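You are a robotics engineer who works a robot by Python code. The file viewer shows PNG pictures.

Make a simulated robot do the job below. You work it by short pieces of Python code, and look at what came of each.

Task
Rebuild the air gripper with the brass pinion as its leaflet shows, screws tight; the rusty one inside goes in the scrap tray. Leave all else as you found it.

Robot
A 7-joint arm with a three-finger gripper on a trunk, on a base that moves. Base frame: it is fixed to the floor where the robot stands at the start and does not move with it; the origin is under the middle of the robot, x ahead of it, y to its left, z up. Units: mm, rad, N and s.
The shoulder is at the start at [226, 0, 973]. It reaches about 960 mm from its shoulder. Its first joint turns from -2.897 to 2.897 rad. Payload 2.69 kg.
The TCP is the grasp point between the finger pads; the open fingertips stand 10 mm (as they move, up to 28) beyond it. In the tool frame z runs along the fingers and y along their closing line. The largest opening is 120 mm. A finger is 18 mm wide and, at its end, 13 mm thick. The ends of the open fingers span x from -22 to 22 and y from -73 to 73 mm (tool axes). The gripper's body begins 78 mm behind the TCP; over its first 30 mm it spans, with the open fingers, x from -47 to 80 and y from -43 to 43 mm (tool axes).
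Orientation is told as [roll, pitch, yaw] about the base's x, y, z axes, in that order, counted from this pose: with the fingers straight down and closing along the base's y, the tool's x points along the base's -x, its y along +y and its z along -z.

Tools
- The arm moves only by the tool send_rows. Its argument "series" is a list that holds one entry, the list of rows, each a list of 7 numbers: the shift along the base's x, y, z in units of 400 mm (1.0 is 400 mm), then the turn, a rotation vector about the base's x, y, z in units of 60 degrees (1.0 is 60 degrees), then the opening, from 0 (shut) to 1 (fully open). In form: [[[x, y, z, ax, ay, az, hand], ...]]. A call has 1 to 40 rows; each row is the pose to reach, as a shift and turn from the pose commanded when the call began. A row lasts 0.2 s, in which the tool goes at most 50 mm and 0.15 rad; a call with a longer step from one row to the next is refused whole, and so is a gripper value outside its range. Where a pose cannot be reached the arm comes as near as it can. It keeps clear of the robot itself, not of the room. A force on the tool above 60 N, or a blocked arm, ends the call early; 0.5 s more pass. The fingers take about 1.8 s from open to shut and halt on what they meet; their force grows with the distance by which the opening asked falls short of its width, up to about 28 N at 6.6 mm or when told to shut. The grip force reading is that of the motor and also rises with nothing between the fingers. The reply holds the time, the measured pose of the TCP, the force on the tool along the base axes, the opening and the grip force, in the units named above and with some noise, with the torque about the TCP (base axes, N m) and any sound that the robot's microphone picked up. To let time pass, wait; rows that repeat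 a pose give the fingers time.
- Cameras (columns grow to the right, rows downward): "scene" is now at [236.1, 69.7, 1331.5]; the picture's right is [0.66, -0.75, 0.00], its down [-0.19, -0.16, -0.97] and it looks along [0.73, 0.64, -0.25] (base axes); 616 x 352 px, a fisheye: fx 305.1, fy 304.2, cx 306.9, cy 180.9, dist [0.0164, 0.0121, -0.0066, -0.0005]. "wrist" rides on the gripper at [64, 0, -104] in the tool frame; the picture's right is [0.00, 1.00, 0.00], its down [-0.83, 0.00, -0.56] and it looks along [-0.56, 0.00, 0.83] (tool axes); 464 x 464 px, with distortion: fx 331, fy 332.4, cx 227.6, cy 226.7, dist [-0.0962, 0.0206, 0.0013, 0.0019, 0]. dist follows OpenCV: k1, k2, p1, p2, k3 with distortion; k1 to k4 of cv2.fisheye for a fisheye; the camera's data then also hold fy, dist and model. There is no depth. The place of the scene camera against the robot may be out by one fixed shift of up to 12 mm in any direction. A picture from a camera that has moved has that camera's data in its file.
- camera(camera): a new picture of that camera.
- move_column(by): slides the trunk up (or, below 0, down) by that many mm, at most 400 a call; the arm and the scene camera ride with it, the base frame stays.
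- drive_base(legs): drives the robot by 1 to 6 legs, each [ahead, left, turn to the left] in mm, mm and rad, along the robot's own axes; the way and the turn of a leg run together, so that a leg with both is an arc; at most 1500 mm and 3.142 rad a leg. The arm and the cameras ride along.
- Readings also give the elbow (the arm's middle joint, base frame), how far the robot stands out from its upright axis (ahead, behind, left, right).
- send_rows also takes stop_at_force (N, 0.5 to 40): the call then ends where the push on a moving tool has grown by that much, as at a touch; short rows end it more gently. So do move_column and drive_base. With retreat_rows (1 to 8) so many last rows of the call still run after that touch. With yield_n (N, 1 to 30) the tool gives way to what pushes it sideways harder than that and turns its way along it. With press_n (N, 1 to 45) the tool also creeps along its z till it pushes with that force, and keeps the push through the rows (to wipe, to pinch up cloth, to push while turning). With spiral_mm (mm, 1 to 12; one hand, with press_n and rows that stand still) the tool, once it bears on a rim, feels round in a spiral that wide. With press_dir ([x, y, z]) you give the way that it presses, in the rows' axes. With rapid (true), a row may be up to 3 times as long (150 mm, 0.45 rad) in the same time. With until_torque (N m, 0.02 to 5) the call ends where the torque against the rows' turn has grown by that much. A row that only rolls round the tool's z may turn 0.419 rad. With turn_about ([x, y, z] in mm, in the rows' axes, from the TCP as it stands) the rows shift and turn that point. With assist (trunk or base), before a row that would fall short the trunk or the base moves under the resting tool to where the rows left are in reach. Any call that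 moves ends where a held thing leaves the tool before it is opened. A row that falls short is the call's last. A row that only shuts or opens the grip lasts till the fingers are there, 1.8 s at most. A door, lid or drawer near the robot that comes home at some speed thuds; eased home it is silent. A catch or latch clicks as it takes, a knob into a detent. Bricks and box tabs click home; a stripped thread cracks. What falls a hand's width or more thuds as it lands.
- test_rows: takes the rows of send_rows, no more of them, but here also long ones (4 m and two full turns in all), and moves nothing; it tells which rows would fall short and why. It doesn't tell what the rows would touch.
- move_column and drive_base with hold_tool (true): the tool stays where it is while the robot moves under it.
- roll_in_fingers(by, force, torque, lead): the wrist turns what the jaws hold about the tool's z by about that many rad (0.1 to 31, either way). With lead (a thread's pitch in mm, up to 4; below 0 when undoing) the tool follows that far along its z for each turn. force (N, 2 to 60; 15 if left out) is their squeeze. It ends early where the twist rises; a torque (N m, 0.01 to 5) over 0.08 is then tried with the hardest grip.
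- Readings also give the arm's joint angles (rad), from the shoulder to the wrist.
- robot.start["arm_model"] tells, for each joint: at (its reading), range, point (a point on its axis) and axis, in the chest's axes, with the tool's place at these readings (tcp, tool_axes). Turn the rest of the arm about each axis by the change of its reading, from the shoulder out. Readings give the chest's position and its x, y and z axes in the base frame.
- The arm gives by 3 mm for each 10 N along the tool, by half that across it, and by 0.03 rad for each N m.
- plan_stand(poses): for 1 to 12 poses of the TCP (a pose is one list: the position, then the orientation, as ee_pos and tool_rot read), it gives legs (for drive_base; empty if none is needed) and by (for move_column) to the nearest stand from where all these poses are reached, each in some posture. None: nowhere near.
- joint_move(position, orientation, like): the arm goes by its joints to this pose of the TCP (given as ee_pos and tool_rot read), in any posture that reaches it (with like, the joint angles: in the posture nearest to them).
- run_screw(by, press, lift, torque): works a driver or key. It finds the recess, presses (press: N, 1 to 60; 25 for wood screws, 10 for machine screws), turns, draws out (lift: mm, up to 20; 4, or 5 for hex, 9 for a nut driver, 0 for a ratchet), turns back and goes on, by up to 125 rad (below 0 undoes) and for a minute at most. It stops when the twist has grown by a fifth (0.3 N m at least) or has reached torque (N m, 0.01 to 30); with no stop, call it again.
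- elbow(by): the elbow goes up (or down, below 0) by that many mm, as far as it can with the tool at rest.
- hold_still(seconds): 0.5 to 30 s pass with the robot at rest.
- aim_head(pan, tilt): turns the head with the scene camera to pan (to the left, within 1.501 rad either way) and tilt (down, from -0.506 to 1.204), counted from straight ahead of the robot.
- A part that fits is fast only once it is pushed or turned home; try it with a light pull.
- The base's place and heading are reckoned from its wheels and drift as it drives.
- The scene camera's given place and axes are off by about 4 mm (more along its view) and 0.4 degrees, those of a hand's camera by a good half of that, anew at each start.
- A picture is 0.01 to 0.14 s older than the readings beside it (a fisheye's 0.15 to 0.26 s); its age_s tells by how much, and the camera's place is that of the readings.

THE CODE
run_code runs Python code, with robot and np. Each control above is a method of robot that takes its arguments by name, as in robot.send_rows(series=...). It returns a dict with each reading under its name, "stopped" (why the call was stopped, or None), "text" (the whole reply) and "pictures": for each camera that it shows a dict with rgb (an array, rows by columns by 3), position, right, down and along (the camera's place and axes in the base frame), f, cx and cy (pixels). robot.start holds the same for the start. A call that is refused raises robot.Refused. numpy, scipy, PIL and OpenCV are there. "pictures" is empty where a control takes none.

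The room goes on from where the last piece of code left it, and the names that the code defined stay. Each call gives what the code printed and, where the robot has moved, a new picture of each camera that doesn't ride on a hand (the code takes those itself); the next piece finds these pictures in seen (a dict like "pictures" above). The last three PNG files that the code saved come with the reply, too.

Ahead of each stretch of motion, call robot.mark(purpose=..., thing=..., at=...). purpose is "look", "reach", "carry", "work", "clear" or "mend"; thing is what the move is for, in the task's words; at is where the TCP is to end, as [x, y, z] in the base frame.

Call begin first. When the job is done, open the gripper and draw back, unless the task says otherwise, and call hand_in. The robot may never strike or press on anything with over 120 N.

Request:
begin()

```text
The code runs in /workdir/runs/start0.
time_s: 0.0
ee_pos: [568.2, -84.3, 992.1]
tool_rot: [-0.001, 0.0, 0.0]
force: [-0.7, 0.3, 0.0]
moment: [0.01, -0.05, 0.0]
gripper_width: 120.0
grip_force: 0.0
joint angles: [-0.845, 1.845, 0.997, 2.047, 1.035, 1.918, 1.763]
elbow: [474.5, 235.1, 1088.9]
trunk travel left (down, up): [-550.0, 63.0]
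robot x, y, heading: [-4.9, -0.4, 0.001]
stands out: [615.0, 306.0, 306.0, 306.0]
chest position: [126.8, 0.7, 973.7]
chest axes: [[1.0, 0.0, 0.0], [0.0, 1.0, 0.0], [0.0, 0.0, 1.0]]
head pan, tilt: [0.716, 0.251]
at 0 s; pictures: scene
```

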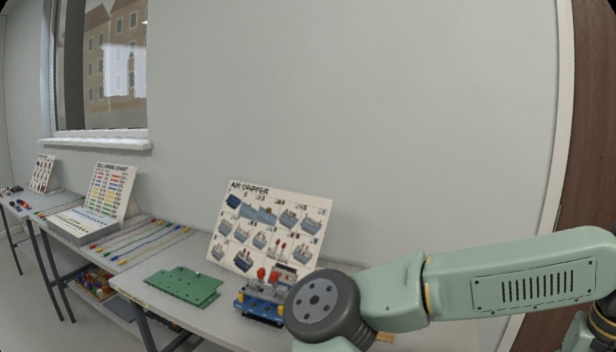

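```python
import pprint
s=robot.start
for k,v in s.items():
    if k!='pictures': print(k, v)
for c,p in s['pictures'].items():
    print(c,{k:(v if k!='rgb' else v.shape) for k,v in p.items()})
from PIL import Image
im=Image.fromarray(s['pictures']['scene']['rgb'])
im.crop((100,150,420,352)).resize((1280,808),Image.LANCZOS).save('a.png')
print([m for m in dir(robot) if not m.startswith('_')])
```

```text
stopped None
text time_s: 0.0
ee_pos: [568.2, -84.3, 992.1]
tool_rot: [-0.001, 0.0, 0.0]
force: [-0.7, 0.3, 0.0]
moment: [0.01, -0.05, 0.0]
gripper_width: 120.0
grip_force: 0.0
joint angles: [-0.845, 1.845, 0.997, 2.047, 1.035, 1.918, 1.763]
elbow: [474.5, 235.1, 1088.9]
trunk travel left (down, up): [-550.0, 63.0]
robot x, y, heading: [-4.9, -0.4, 0.001]
stands out: [615.0, 306.0, 306.0, 306.0]
chest position: [126.8, 0.7, 973.7]
chest axes: [[1.0, 0.0, 0.0], [0.0, 1.0, 0.0], [0.0, 0.0, 1.0]]
head pan, tilt: [0.716, 0.251]
time_s 0.0
ee_pos [568.2, -84.3, 992.1]
tool_rot [-0.001, 0.0, 0.0]
force [-0.7, 0.3, 0.0]
moment [0.01, -0.05, 0.0]
gripper_width 120.0
grip_force 0.0
joint angles [-0.845, 1.845, 0.997, 2.047, 1.035, 1.918, 1.763]
elbow [474.5, 235.1, 1088.9]
trunk travel left (down, up) [-550.0, 63.0]
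robot x, y, heading [-4.9, -0.4, 0.001]
stands out [615.0, 306.0, 306.0, 306.0]
chest position [126.8, 0.7, 973.7]
chest axes [[1.0, 0.0, 0.0], [0.0, 1.0, 0.0], [0.0, 0.0, 1.0]]
head pan, tilt [0.716, 0.251]
arm_model {'at': [-0.84526, 1.84411, 0.99728, 2.04797, 1.03533, 1.91742, 1.76208], 'range': [[-2.86234, 2.86234], [-1.15192, 2.16421], [-2.56563, 2.56563], [0.03491, 2.56563], [-2.86234, 2.86234], [-2.00713, 2.00713], [-3.00197, 3.00197]], 'point': [[100.0, 0.0, 100.0], [100.0, 0.0, 0.0], [169.0, 77.8, 29.2], [348.8, 235.8, 115.6], [397.9, 141.2, 171.7], [441.6, -84.8, 255.0], [441.6, -84.9, 185.0]], 'axis': [[0.0, 0.0, -1.0], [0.7481, -0.6636, 0.0], [0.6389, 0.7203, 0.27], [0.5565, -0.1904, -0.8088], [0.1784, -0.9233, 0.3402], [0.9818, 0.1897, 0.0], [0.0001, -0.0005, -1.0]], 'slides': [False, False, False, False, False, False, False], 'tcp': [441.6, -84.9, 19.6], 'tool_axes': [[-1.0, 0.0004, -0.0001], [0.0004, 1.0, -0.0005], [0.0001, -0.0005, -1.0]]}
scene {'position': array([ 236.1,   69.7, 1331.5]), 'right': array([ 0.6561, -0.7547,  0.    ]), 'down': array([-0.188 , -0.1634, -0.9685]), 'along': array([ 0.7309,  0.6354, -0.2491]), 'f': 305.1, 'cx': 306.9, 'cy': 180.9, 'fy': 304.2, 'dist': array([ 0.0164,  0.0121, -0.0066, -0.0005]), 'model': 'fisheye', 'age_s': 0.194, 'rgb': (352, 616, 3)}
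wrist {'position': array([ 504. ,  -85.8, 1095.5]), 'right': array([-4.8e-03,  1.0e+00, -1.0e-04]), 'down': array([0.831 , 0.004 , 0.5564]), 'along': array([ 0.5564,  0.0025, -0.831 ]), 'f': 331.0, 'cx': 227.6, 'cy': 226.7, 'fy': 332.4, 'dist': array([-0.0962,  0.0206,  0.0013,  0.0019,  0.    ]), 'model': 'radial', 'age_s': 0.019, 'rgb': (464, 464, 3)}
['Refused', 'start']
at 0 s; pictures: a.png
```

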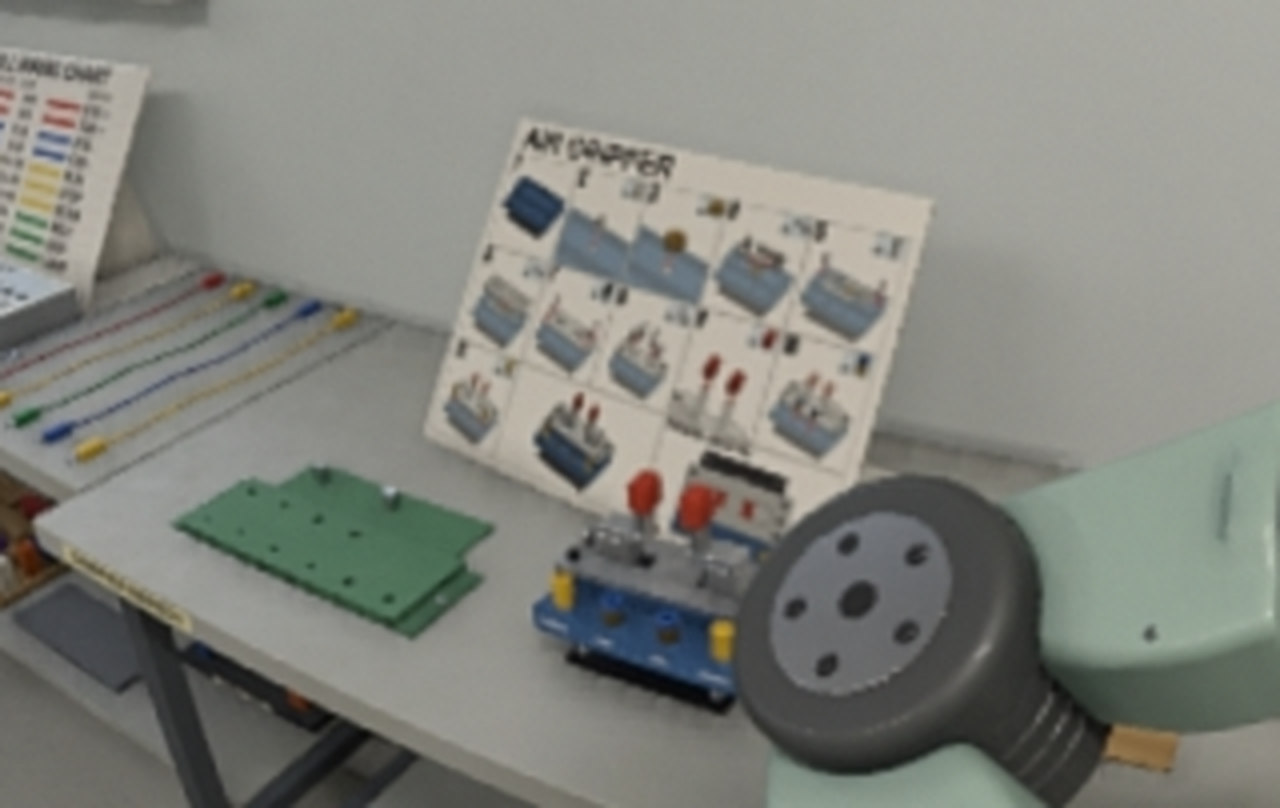

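```python
Image.fromarray(s['pictures']['wrist']['rgb']).resize((928,928),Image.LANCZOS).save('w.png')
robot.mark(purpose='look',thing='air gripper bench',at=[568,-84,992])
r=robot.aim_head(pan=0.25,tilt=0.65)
print(r['text'])
```

```text
time_s: 1.3
ee_pos: [568.2, -84.3, 992.1]
tool_rot: [-0.001, 0.0, 0.0]
force: [0.3, -0.6, 0.4]
moment: [0.0, -0.02, 0.01]
gripper_width: 120.0
grip_force: 0.1
joint angles: [-0.845, 1.845, 0.997, 2.047, 1.035, 1.918, 1.763]
elbow: [474.5, 235.1, 1088.9]
trunk travel left (down, up): [-550.0, 63.0]
robot x, y, heading: [-4.9, -0.4, 0.001]
stands out: [615.0, 306.0, 306.0, 306.0]
chest position: [126.8, 0.7, 973.7]
chest axes: [[1.0, 0.0, 0.0], [0.0, 1.0, 0.0], [0.0, 0.0, 1.0]]
head pan, tilt: [0.25, 0.649]
at 1 s; pictures: scene, w.png
```

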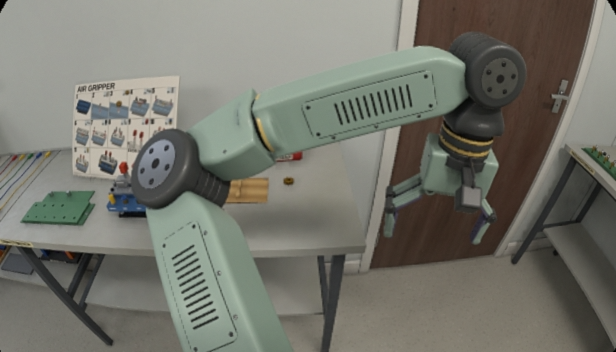

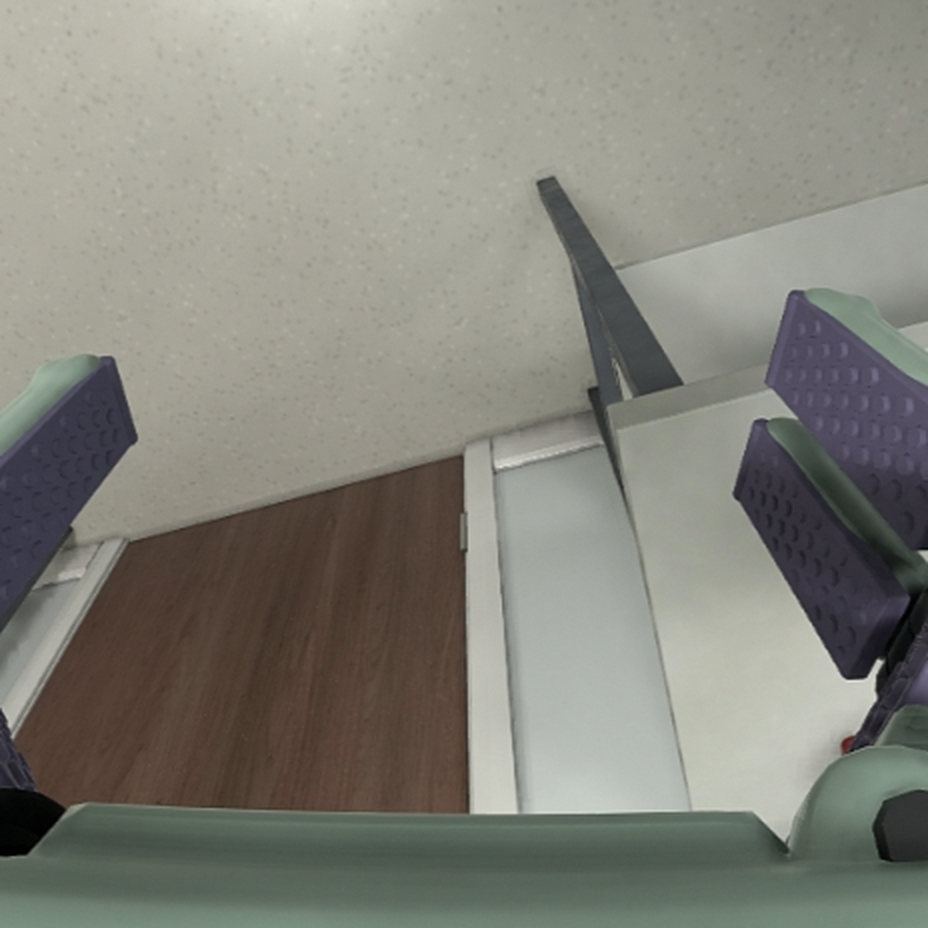

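```python
import cv2
from scipy.spatial.transform import Rotation as Rot
np.set_printoptions(precision=2,suppress=True,linewidth=150)
def KD(p): return np.array([[p['f'],0,p['cx']],[0,p.get('fy',p['f']),p['cy']],[0,0,1.]]), np.array(p['dist'],float)
def Rc(p): return np.array([p['right'],p['down'],p['along']],float).T
def ray(p,uv):
    K,D=KD(p); pt=np.array(uv,float).reshape(-1,1,2)
    if p['model']=='fisheye': n=cv2.fisheye.undistortPoints(pt,K,D)
    else: n=cv2.undistortPointsIter(pt,K,D,None,None,(3,50,1e-9))
    n=n.reshape(-1,2); d=np.c_[n,np.ones(len(n))]@Rc(p).T
    d/=np.linalg.norm(d,axis=1)[:,None]
    return d[0] if np.ndim(uv)==1 else d
def onz(p,uv,z):
    d=ray(p,uv); o=np.array(p['position'],float)
    return o+d*((z-o[2])/d[...,2])[...,None]
def proj(p,X):
    K,D=KD(p); Xc=(np.array(X,float).reshape(-1,3)-p['position'])@Rc(p)
    if p['model']=='fisheye': u,_=cv2.fisheye.projectPoints(Xc.reshape(-1,1,3),np.zeros(3),np.zeros(3),K,D)
    else: u,_=cv2.projectPoints(Xc.reshape(-1,1,3),np.zeros(3),np.zeros(3),K,D)
    u=u.reshape(-1,2); return u[0] if np.ndim(X)==1 else u
def tri(obs):
    A=np.zeros((3,3));b=np.zeros(3)
    for p,uv in obs:
        d=ray(p,uv);M=np.eye(3)-np.outer(d,d);A+=M;b+=M@np.array(p['position'])
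    X=np.linalg.solve(A,b)
    return X,[np.round(proj(p,X)-uv,1) for p,uv in obs]
from PIL import ImageDraw
def crop(p,box,sc,name,grid=None):
    rgb=p['rgb'] if isinstance(p,dict) else p
    im=Image.fromarray(rgb).crop(box); im=im.resize((int(im.width*sc),int(im.height*sc)),Image.BICUBIC)
    if grid:
        d=ImageDraw.Draw(im)
        for u in range((box[0]//grid+1)*grid,box[2],grid):
            x=(u+.5-box[0])*sc; d.line([(x,0),(x,8)],fill=(255,255,0)); d.text((x+2,8),str(u),fill=(255,255,0))
        for v in range((box[1]//grid+1)*grid,box[3],grid):
            y=(v+.5-box[1])*sc; d.line([(0,y),(8,y)],fill=(255,255,0)); d.text((10,y-4),str(v),fill=(255,255,0))
    im.save(name); return im
S1=seen['scene']; W0=s['pictures']['wrist']; S0=s['pictures']['scene']
print(tri([(S1,(365.5,246)),(W0,(308,214))]))
crop(S1,(0,120,400,280),3.5,'a.png',20)
```

```text
(array([697.26,   5.63, 783.61]), [array([0.3, 0.7]), array([0.9, 1.4])])
at 1 s; pictures: a.png
```

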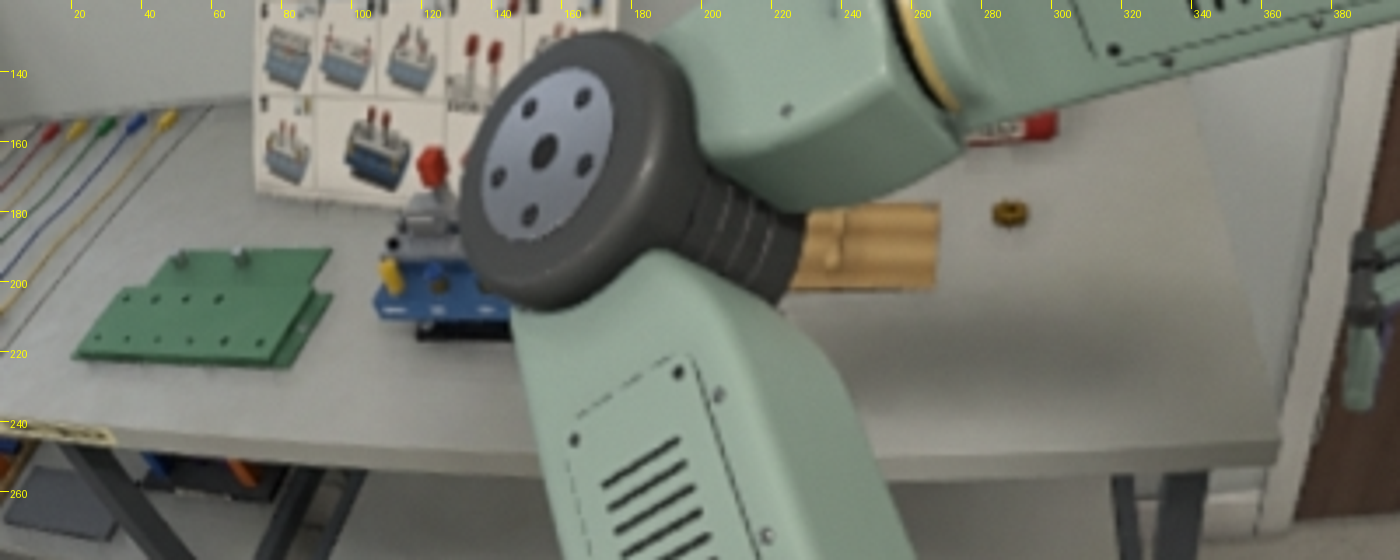

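```python
for n,uv in dict(corner=(365.5,245),edge1=(240,248),edge2=(140,248),edge3=(40,243),edge4=(0,240),back=(330,145),pin=(288,182),wood=(267,202),wood2=(267,178),green1=(20,222),green2=(82,225),green3=(94,191),leafL=(73,175),blue=(119,217),scrap=(300,160)).items():
    print(n,onz(S1,uv,783))
for n,uv in dict(cornerL=(109,281),edge=(200,330),leafL=(206,259),green1=(143,281),green2=(203,309),blk1=(242,315),blk2=(282,328)).items():
    print(n,onz(S0,uv,783))
```

```text
corner [702.81   6.9  783.  ]
edge1 [625.74 270.7  783.  ]
edge2 [549.53 502.08 783.  ]
edge3 [444.06 826.15 783.  ]
edge4 [ 380.46 1014.83  783.  ]
back [1104.59  164.28  783.  ]
pin [879.31 238.26 783.  ]
wood [786.06 265.38 783.  ]
wood2 [882.34 300.86 783.  ]
green1 [ 470.29 1002.38  783.  ]
green2 [552.48 733.49 783.  ]
green3 [683.43 815.52 783.  ]
leafL [727.4  991.09 783.  ]
blue [618.27 635.43 783.  ]
scrap [993.35 235.54 783.  ]
cornerL [ 360.54 1075.1   783.  ]
edge [491.91 658.56 783.  ]
leafL [717.77 985.2  783.  ]
green1 [465.03 996.93 783.  ]
green2 [547.67 731.19 783.  ]
blk1 [614.01 633.55 783.  ]
blk2 [652.73 516.85 783.  ]
at 1 s; pictures: none, as the robot has not moved
```

```python
robot.mark(purpose='look',thing='floor before the bench',at=[568,-84,992])
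r=robot.aim_head(pan=1.1,tilt=0.95)
```

```text
at 3 s; pictures: scene
```

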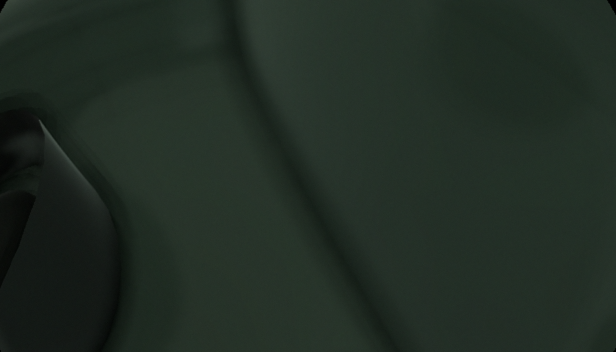

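```python
print({k:v for k,v in seen['scene'].items() if k!='rgb'}); print({k:v for k,v in S1.items() if k!='rgb'})
r=robot.aim_head(pan=1.1,tilt=0.6)
```

```text
{'position': array([ 192.6,   71.6, 1263.5]), 'right': array([ 0.89, -0.46,  0.  ]), 'down': array([-0.37, -0.72, -0.58]), 'along': array([ 0.26,  0.52, -0.81]), 'f': 305.1, 'cx': 306.9, 'cy': 180.9, 'fy': 304.2, 'dist': array([ 0.02,  0.01, -0.01, -0.  ]), 'model': 'fisheye', 'age_s': 0.186}
{'position': array([ 250.3,   24.1, 1290.4]), 'right': array([ 0.25, -0.97,  0.  ]), 'down': array([-0.59, -0.15, -0.8 ]), 'along': array([ 0.77,  0.2 , -0.61]), 'f': 305.1, 'cx': 306.9, 'cy': 180.9, 'fy': 304.2, 'dist': array([ 0.02,  0.01, -0.01, -0.  ]), 'model': 'fisheye', 'age_s': 0.209}
at 4 s; pictures: scene
```

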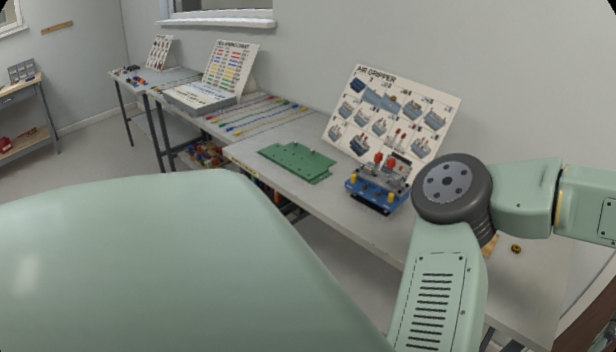

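```python
S2=seen['scene']
d=ray(S2,(378,153)); o=S2['position']; nrm=np.array([.952,.306,0])
t=(180-(o-np.array([703,7,783]))@nrm)/(d@nrm); print(o+t*d)
robot.mark(purpose='reach',thing='air gripper on the bench',at=[646,490,1055])
r=robot.move_column(by=60); 
r=robot.drive_base(legs=[[20,200,0.155],[90,180,0.155]]); print(r['text'])
r=robot.aim_head(pan=0.0,tilt=0.65)
```

```text
[692.1  629.13 903.54]
time_s: 9.5
ee_pos: [613.2, 504.1, 1052.5]
tool_rot: [-0.001, 0.001, 0.318]
force: [0.1, -0.8, 0.2]
moment: [0.01, -0.02, -0.03]
gripper_width: 120.0
grip_force: 0.1
joint angles: [-0.846, 1.847, 0.997, 2.046, 1.033, 1.918, 1.765]
elbow: [426.0, 777.1, 1150.0]
trunk travel left (down, up): [-609.0, 4.0]
robot x, y, heading: [49.9, 403.9, 0.313]
stands out: [615.0, 306.0, 306.0, 306.0]
chest position: [170.2, 446.0, 1032.2]
chest axes: [[0.9493, 0.3145, -0.0001], [-0.3145, 0.9493, -0.0003], [0.0, 0.0003, 1.0]]
head pan, tilt: [1.098, 0.6]
at 11 s; pictures: scene
```

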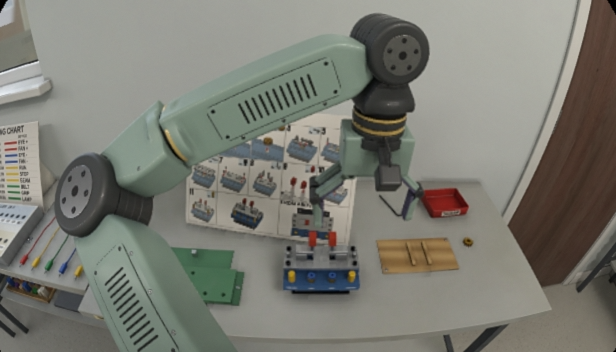

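```python
S3=seen['scene']
crop(S3,(160,100,500,330),4,'a.png',20)
r=robot.camera(camera='wrist'); W1=r['pictures']['wrist']
crop(W1,(0,0,464,464),2,'w.png',40)
print(r.keys())
```

```text
dict_keys(['stopped', 'text', 'taken', 'pictures'])
at 11 s; pictures: a.png, w.png
```

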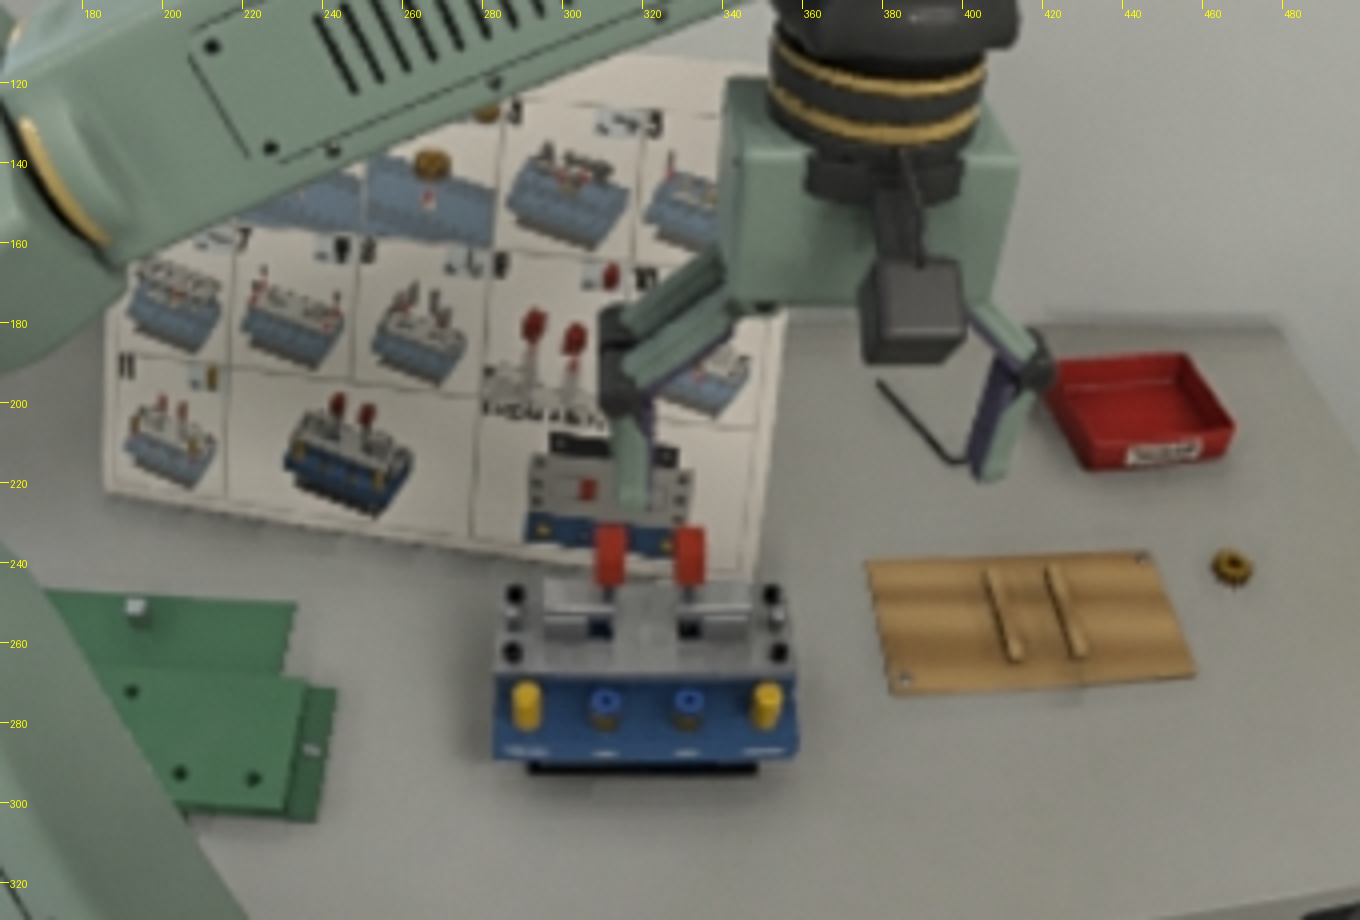

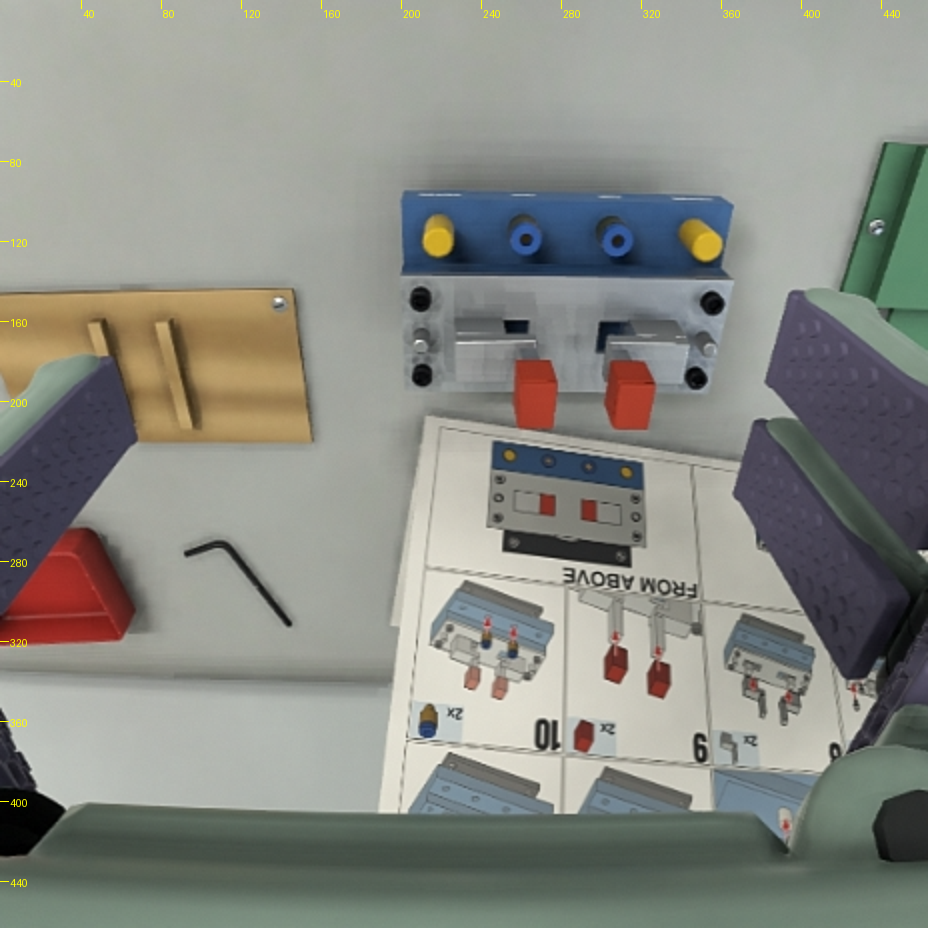

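```python
TH=0.313
E=Rot.from_euler('z',TH).as_matrix(); O=np.array([49.9,403.9,0])
def T2B(p): return np.array(p,float)@E.T+O
def B2T(p): return (np.array(p,float)-O)@E
R0=np.diag([-1.,1,-1])
def rpy2R(r): return Rot.from_euler('xyz',r).as_matrix()@R0
def R2rpy(R): return Rot.from_matrix(R@R0).as_euler('xyz')
def RT(yaw=0,pitch=0,roll=0): return E@Rot.from_euler('xyz',[roll,pitch,yaw]).as_matrix()@R0
for n,obs in dict(BL=[(S0,(206,259)),(S2,(321,139)),(S3,(186,222))],TL=[(S0,(230.5,180)),(S2,(357,65)),(S1,(75,83))],TR=[(S0,(333,200)),(S2,(462,98)),(S1,(179,75))],BR=[(S3,(348,244)),(W1,(213,208))],pin=[(S1,(288,181)),(S3,(467,241)),(S2,(516,249))],woodc=[(S3,(376,240)),(W1,(156,220))],woodc2=[(S3,(382,273)),(W1,(147,144))]).items():
    X,e=tri(obs); print(n,B2T(X),e)
print(B2T([613.2,504.1,1052.5]))
```

```text
BL [799.8  332.25 792.27] [array([0.2, 0.4]), array([-0. , -0.5]), array([-0.1,  0.2])]
TL [ 909.08  269.07 1072.49] [array([ 0.9, -0. ]), array([ 0.5, -2.2]), array([-0.7,  2.8])]
TR [ 864.52 -122.72 1064.17] [array([ 1. , -0.5]), array([-0.2, -0.2]), array([-0.7,  0.8])]
BR [702.88 -90.31 825.37] [array([1.9, 0.9]), array([3.7, 2. ])]
pin [ 734.09 -414.17  786.47] [array([0.4, 0.8]), array([ 0.1, -0.2]), array([-0.1, -0.9])]
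woodc [ 723.35 -160.04  817.01] [array([2. , 0.1]), array([3.9, 0.4])]
woodc2 [ 626.36 -158.58  819.42] [array([ 2.5, -0.1]), array([5.1, 0.3])]
[ 566.78  -78.12 1052.5 ]
at 11 s; pictures: none, as the robot has not moved
```

```python
from scipy.spatial.transform import Slerp
st={}
def upd(r):
    if 'ee_pos' in r:
        st['p']=np.array(r['ee_pos'],float); st['R']=rpy2R(r['tool_rot']); st['r']=r
    return r
def show(r):
    upd(r)
    e=Rot.from_matrix(E.T@st['R']@R0).as_euler('xyz')
    print('t',r['time_s'],'T',B2T(st['p']).round(1),'rpy',np.array2string(e,precision=3),'F',(np.array(r['force'])@E).round(1),'M',(np.array(r['moment'])@E).round(2),'w',r['gripper_width'],'g',r['grip_force'],'stop',r['stopped'])
    known=('time_s','ee_pos','tool_rot','force:','moment','gripper_width','grip_force','joint angles','elbow','trunk travel','robot x','stands out','chest','head pan')
    for l in r['text'].split('\n'):
        if not l.startswith(known): print('   >',l)
    print('   q',r['joint angles'],'elb',B2T(r['elbow']).round(0))
    return r
st['g']=1.0
def mkrows(wps,v=45,w=0.135,ease=True):
    """wps: list of (posT or None,R or None,opening mm or None); smooth rows from the present pose"""
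    P=[st['p']];Rs=[st['R']];G=[st['g']]
    for p,R,g in wps:
        P.append(P[-1] if p is None else T2B(p)); Rs.append(Rs[-1] if R is None else R); G.append(G[-1] if g is None else g/120.)
    rows=[]
    for i in range(1,len(P)):
        d=np.linalg.norm(P[i]-P[i-1]); rv=Rot.from_matrix(Rs[i]@Rs[i-1].T).as_rotvec(); a=np.linalg.norm(rv)
        vv=v[i-1] if np.ndim(v) else v
        n=max(1,int(np.ceil(max(d/vv,a/w))))
        ts=list(np.arange(1,n+1)/n)
        if ease and i==len(P)-1 and n>=2: ts=ts[:-1]+[1-0.35/n,1.0]
        if ease and i==1 and n>=2: ts=[0.35/n]+ts
        for t in ts:
            p=P[i-1]+(P[i]-P[i-1])*t; R=Rot.from_rotvec(rv*t).as_matrix()@Rs[i-1]; g=G[i-1]+(G[i]-G[i-1])*t
            rows.append([float(x) for x in list((p-P[0])/400)+list(Rot.from_matrix(R@Rs[0].T).as_rotvec()/np.radians(60))+[min(1,max(0,g))]])
    return rows
def go(wps,v=45,w=0.135,hold=0,**kw):
    rows=mkrows(wps,v,w); rows+= [rows[-1]]*hold
    r=robot.send_rows(series=[rows],**kw); st['g']=rows[-1][6]
    return show(r)
def test(wps):
    rows=mkrows(wps,v=100,w=0.3,ease=False)
    print(robot.test_rows(series=[rows])['text'])
def mark(purpose,thing,at): robot.mark(purpose=purpose,thing=thing,at=[float(x) for x in T2B(at)])
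pics={}
def wpic(name,rot=True,sc=2,fn='w.png'):
    p=robot.camera(camera='wrist')['pictures']['wrist']; pics[name]=p
    im=Image.fromarray(p['rgb']); im.save(f'raw_{name}.jpg',quality=95)
    if fn:
        if rot: im.rotate(180).resize((int(464*sc),)*2,Image.BICUBIC).save(fn)
        else: crop(p,(0,0,464,464),sc,fn,40)
    return p
show(robot.hold_still(seconds=0.5))
wp=[((700,10,990),RT(-0.1,-0.63),None)]
test(wp)
```

```text
t 11.8 T [ 566.9  -78.  1052.5] rpy [-0.001  0.001  0.005] F [ 0.4 -0.2  0.9] M [0.01 0.04 0.01] w 120.0 g 0.1 stop None
   > mean force: [0.01, -0.01, -0.03]
   q [-0.846, 1.847, 0.997, 2.046, 1.033, 1.918, 1.765] elb [ 473.  244. 1151.]
every row is in reach
at 12 s; pictures: scene
```

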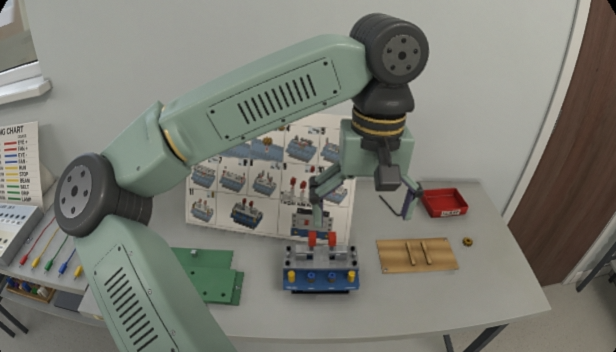

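```python
mark('look','leaflet',(735,0,1000))
go([((735,0,1000),RT(-0.1,-0.63),None)])
p=wpic('L1',sc=3)
```

```text
t 13.5 T [736.6   1.8 999.7] rpy [ 0.006 -0.631 -0.105] F [ 0.2  0.3 -0.3] M [ 0.02 -0.01 -0.02] w 120.0 g 0.1 stop None
   > joints allow a turn about the tool's z of: [0.873, -5.411]
   q [-1.121, 1.726, 1.197, 2.152, 1.752, 1.429, 2.175] elb [ 406.  310. 1103.]
at 14 s; pictures: scene, w.png
```

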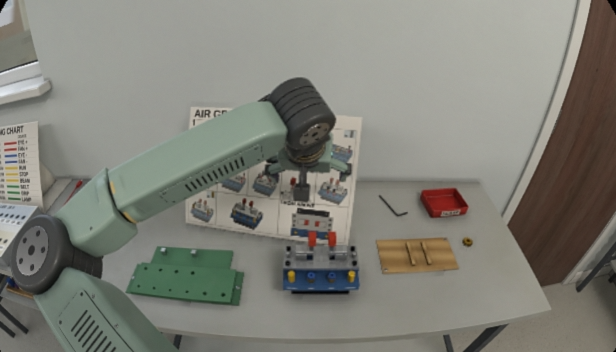

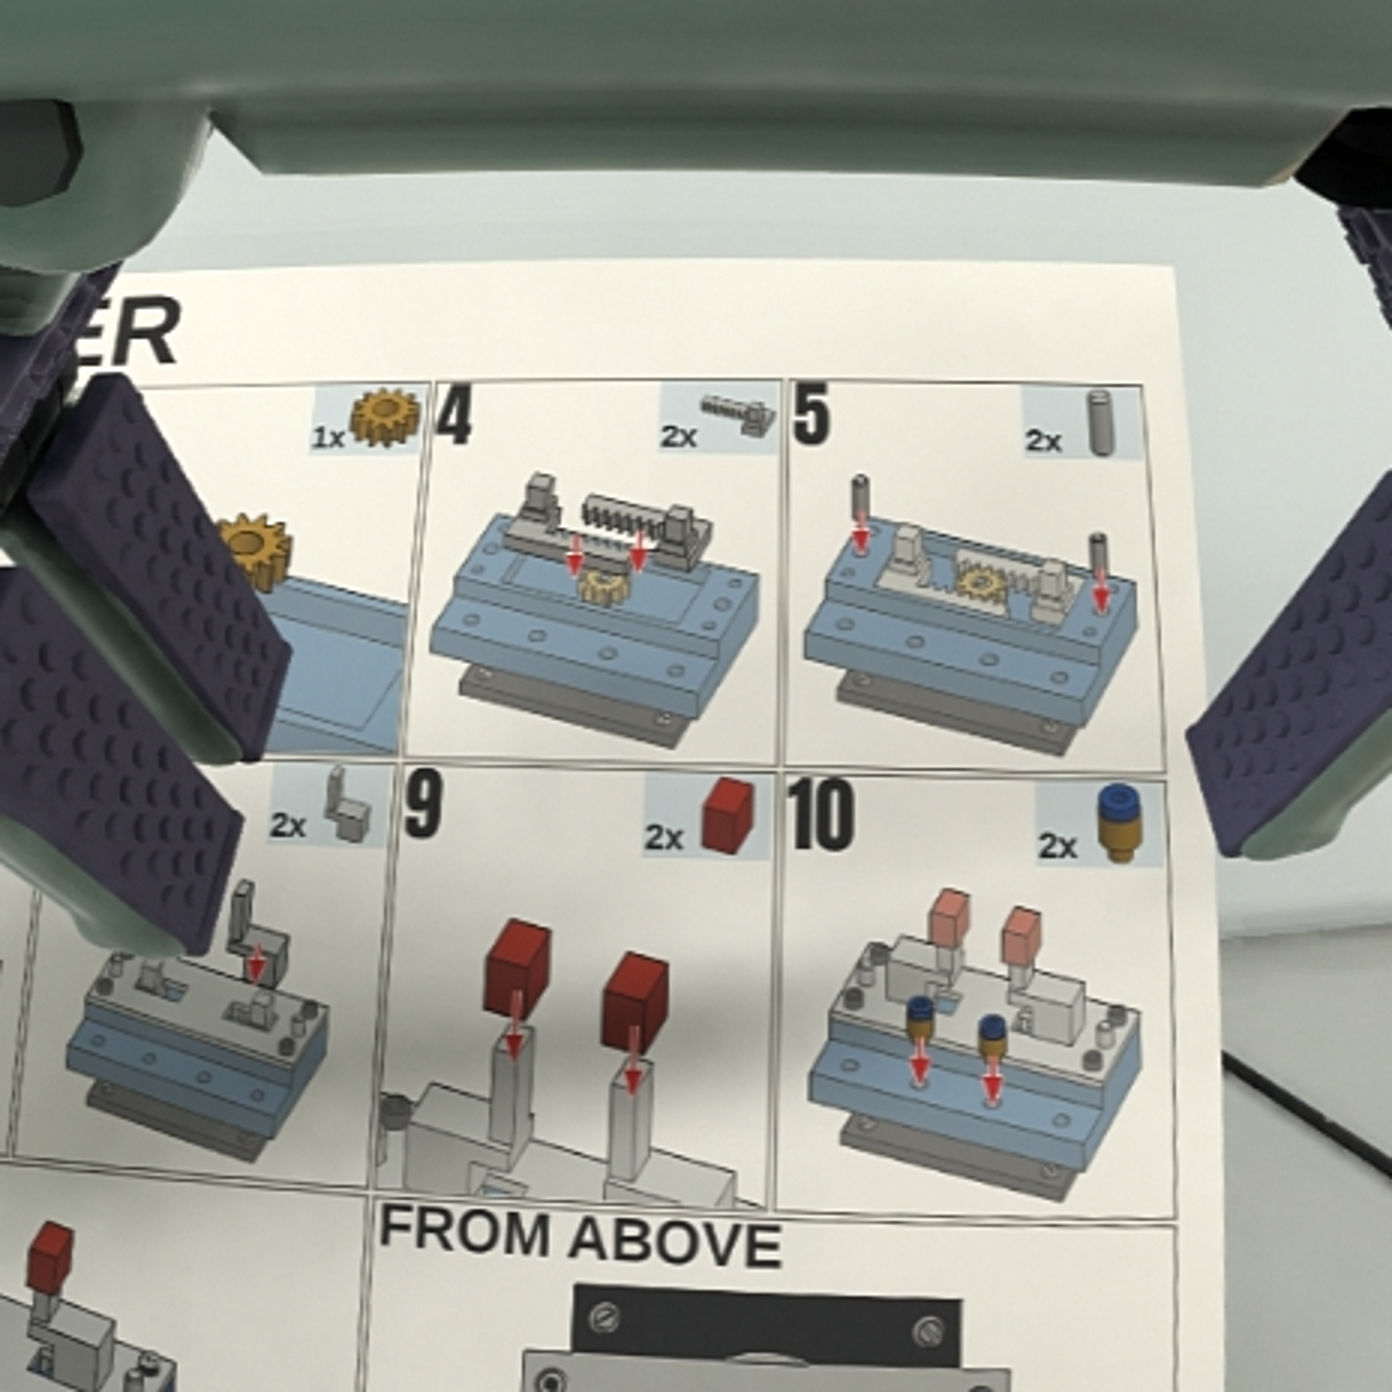

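```python
S4=seen['scene']
mark('look','leaflet',(745,175,975))
go([((745,175,975),RT(-0.1,-0.63),None)])
p=wpic('L2',sc=3)
```

```text
t 15.3 T [746.5 173.1 975.4] rpy [-0.008 -0.636 -0.089] F [0.1 0.1 0.2] M [-0.02 -0.03  0.04] w 120.0 g 0.1 stop None
   > joints allow a turn about the tool's z of: [0.349, -5.76]
   q [-1.419, 1.573, 1.206, 2.018, 1.709, 1.337, 2.632] elb [ 310.  354. 1045.]
at 15 s; pictures: scene, w.png
```

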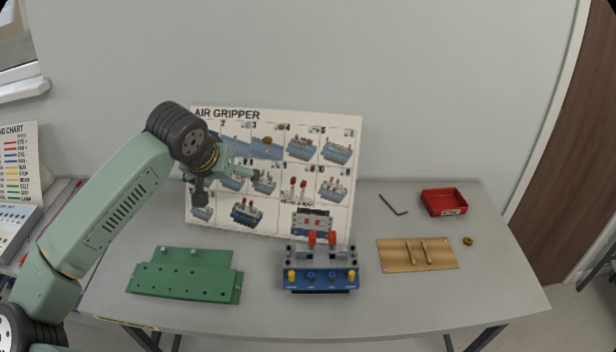

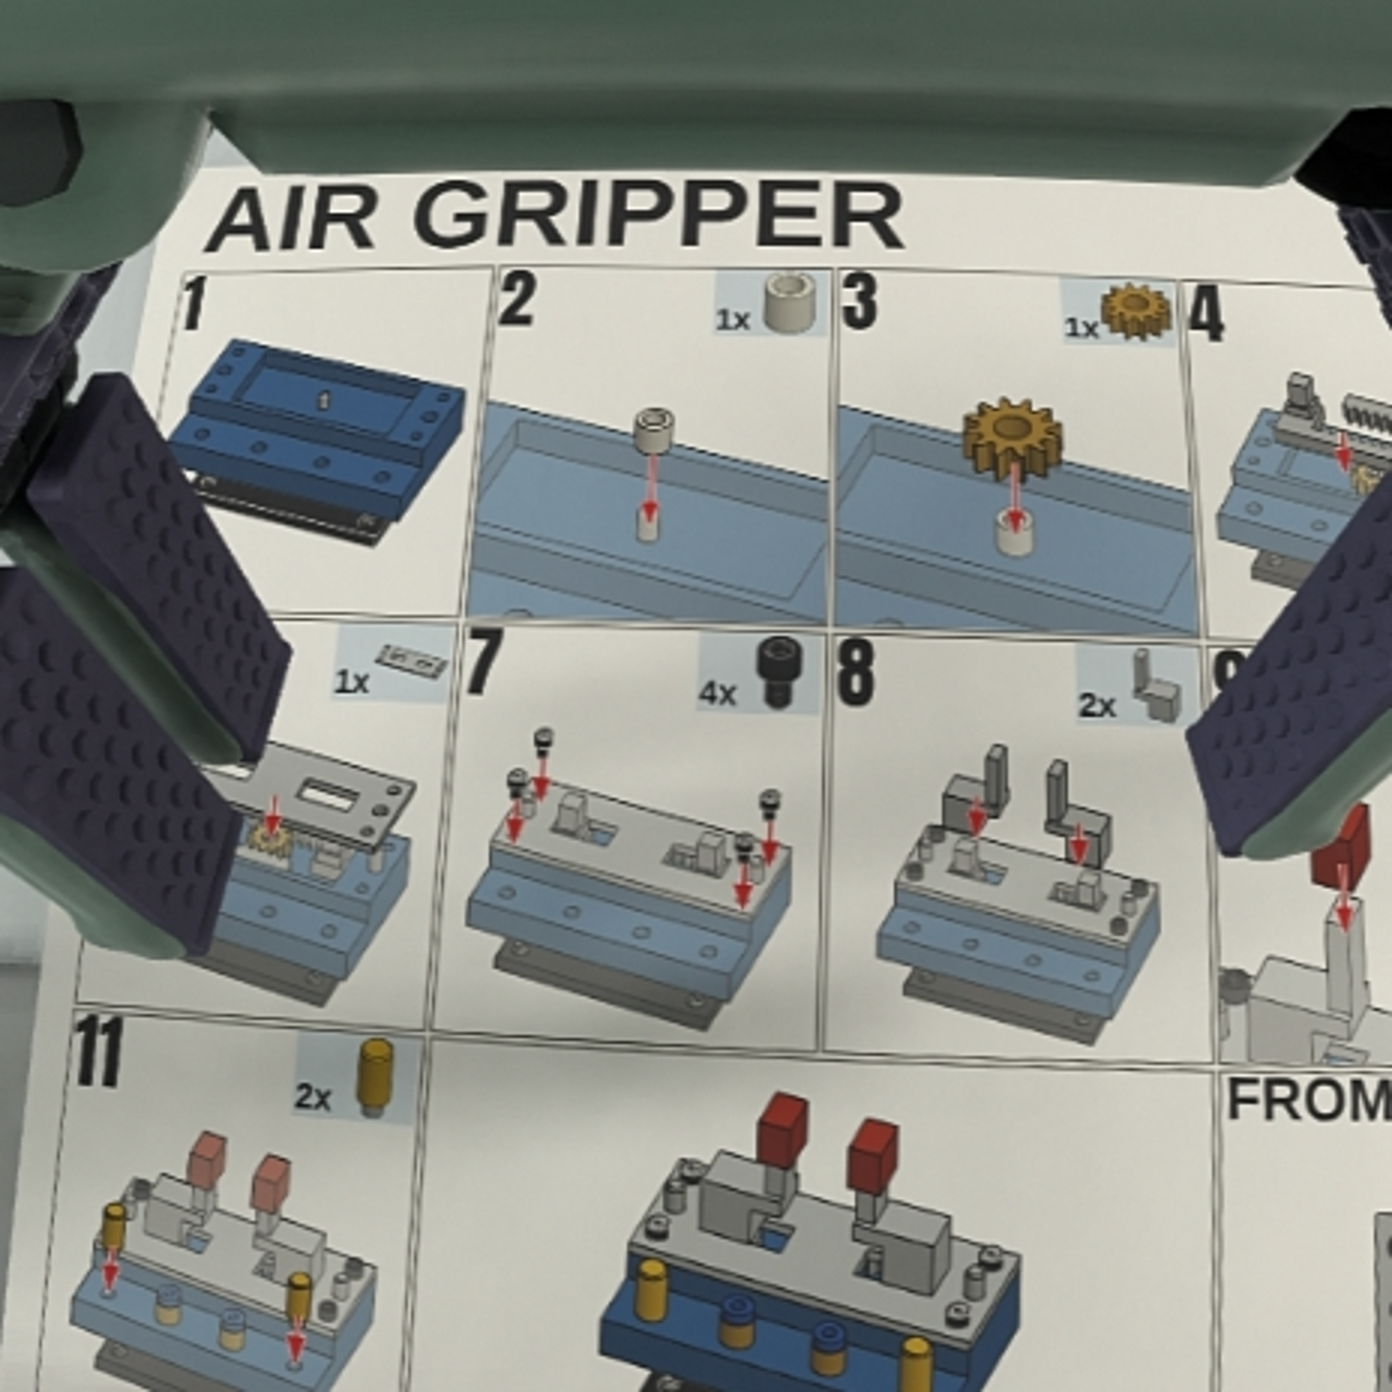

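```python
S5=seen['scene']
# average a few frames while standing still
def avgpic(cam,n=4):
    ps=[robot.camera(camera=cam)['pictures'][cam] for i in range(n)]
    p=dict(ps[-1]); p['rgb']=np.mean([q['rgb'].astype(float) for q in ps],0).round().astype(np.uint8); return p
S5=avgpic('scene',4); pics['S5']=S5
crop(S5,(115,220,370,320),5.5,'a.png',10)
crop(S5,(360,170,500,290),8,'b.png',10)
for n,uv in dict(g1=(125,293),g2=(239,305),g3=(234,251),g4=(156,247),k1=(379,194),k2=(397,215),k3=(407,213),pin=(467,242),w1=(376,240),w2=(382,273),w3=(458,268),w4=(446,237),sc1=(432,217),sc2=(466,213)).items(): print(n,B2T(onz(S5,uv,783)))
```

```text
g1 [565.19 424.32 783.  ]
g2 [566.27 147.1  783.  ]
g3 [714.02 182.11 783.  ]
g4 [712.21 392.78 783.  ]
k1 [ 931.56 -204.04  783.  ]
k2 [ 841.11 -239.07  783.  ]
k3 [ 848.38 -270.03  783.  ]
pin [ 731.1  -413.22  783.  ]
w1 [ 751.84 -164.97  783.  ]
w2 [ 650.38 -163.49  783.  ]
w3 [ 650.19 -356.22  783.  ]
w4 [ 752.96 -357.35  783.  ]
sc1 [ 829.96 -340.34  783.  ]
sc2 [ 841.98 -455.66  783.  ]
at 15 s; pictures: a.png, b.png
```

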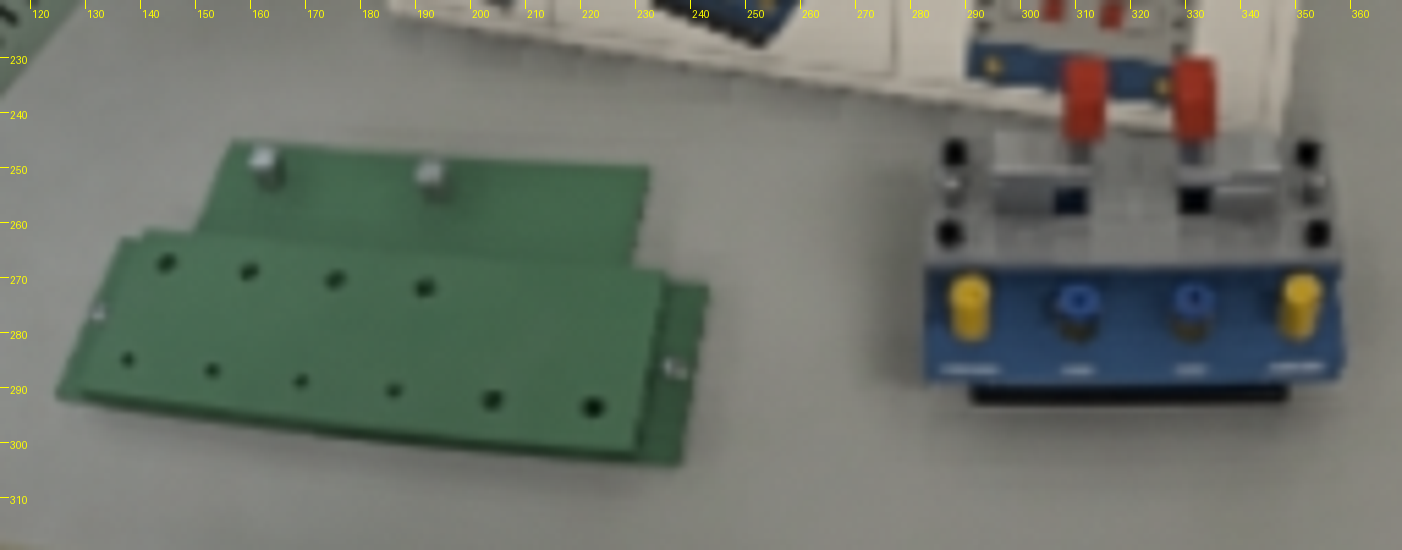

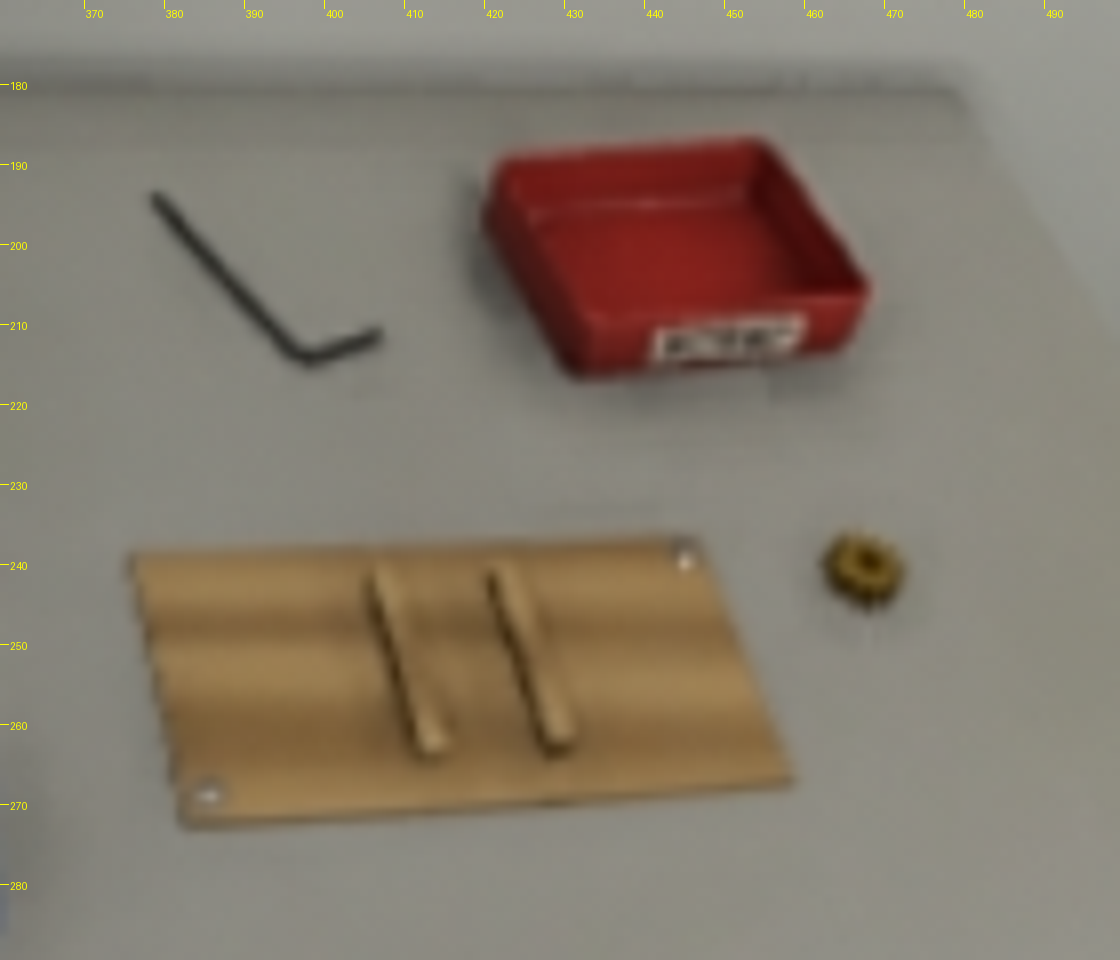

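```python
mark('look','parts holder',(600,300,900))
go([((660,260,960),RT(-0.03,-0.25),None),((600,310,900),RT(0,0.1),None)])
def wavg(name,n=3,**kw):
    p=avgpic('wrist',n); pics[name]=p; return p
p=wavg('G1'); crop(p,(0,0,464,464),2.5,'a.png',20)
mark('look','parts holder',(600,200,920))
go([((600,200,920),RT(0,0.1),None)])
p=wavg('G2'); crop(p,(0,0,464,464),2.5,'b.png',20)
```

```text
t 17.4 T [599.1 311.5 900. ] rpy [-0.006  0.108 -0.004] F [-0.1  0.1 -0.1] M [-0.   -0.01  0.03] w 120.0 g 0.0 stop None
   > joints allow a turn about the tool's z of: [0.0, -2.967]
   q [-1.545, 1.726, 1.435, 1.758, 1.363, 1.778, 2.915] elb [ 268.  357. 1090.]
t 18.8 T [600.3 196.7 920. ] rpy [ 0.008  0.098 -0.003] F [-1.  -0.5 -0.6] M [ 0.01 -0.    0.  ] w 120.0 g 0.2 stop None
   > joints allow a turn about the tool's z of: [0.349, -1.571]
   q [-1.457, 1.772, 1.37, 1.972, 1.262, 1.761, 2.595] elb [ 298.  351. 1108.]
at 19 s; pictures: scene, a.png, b.png
```

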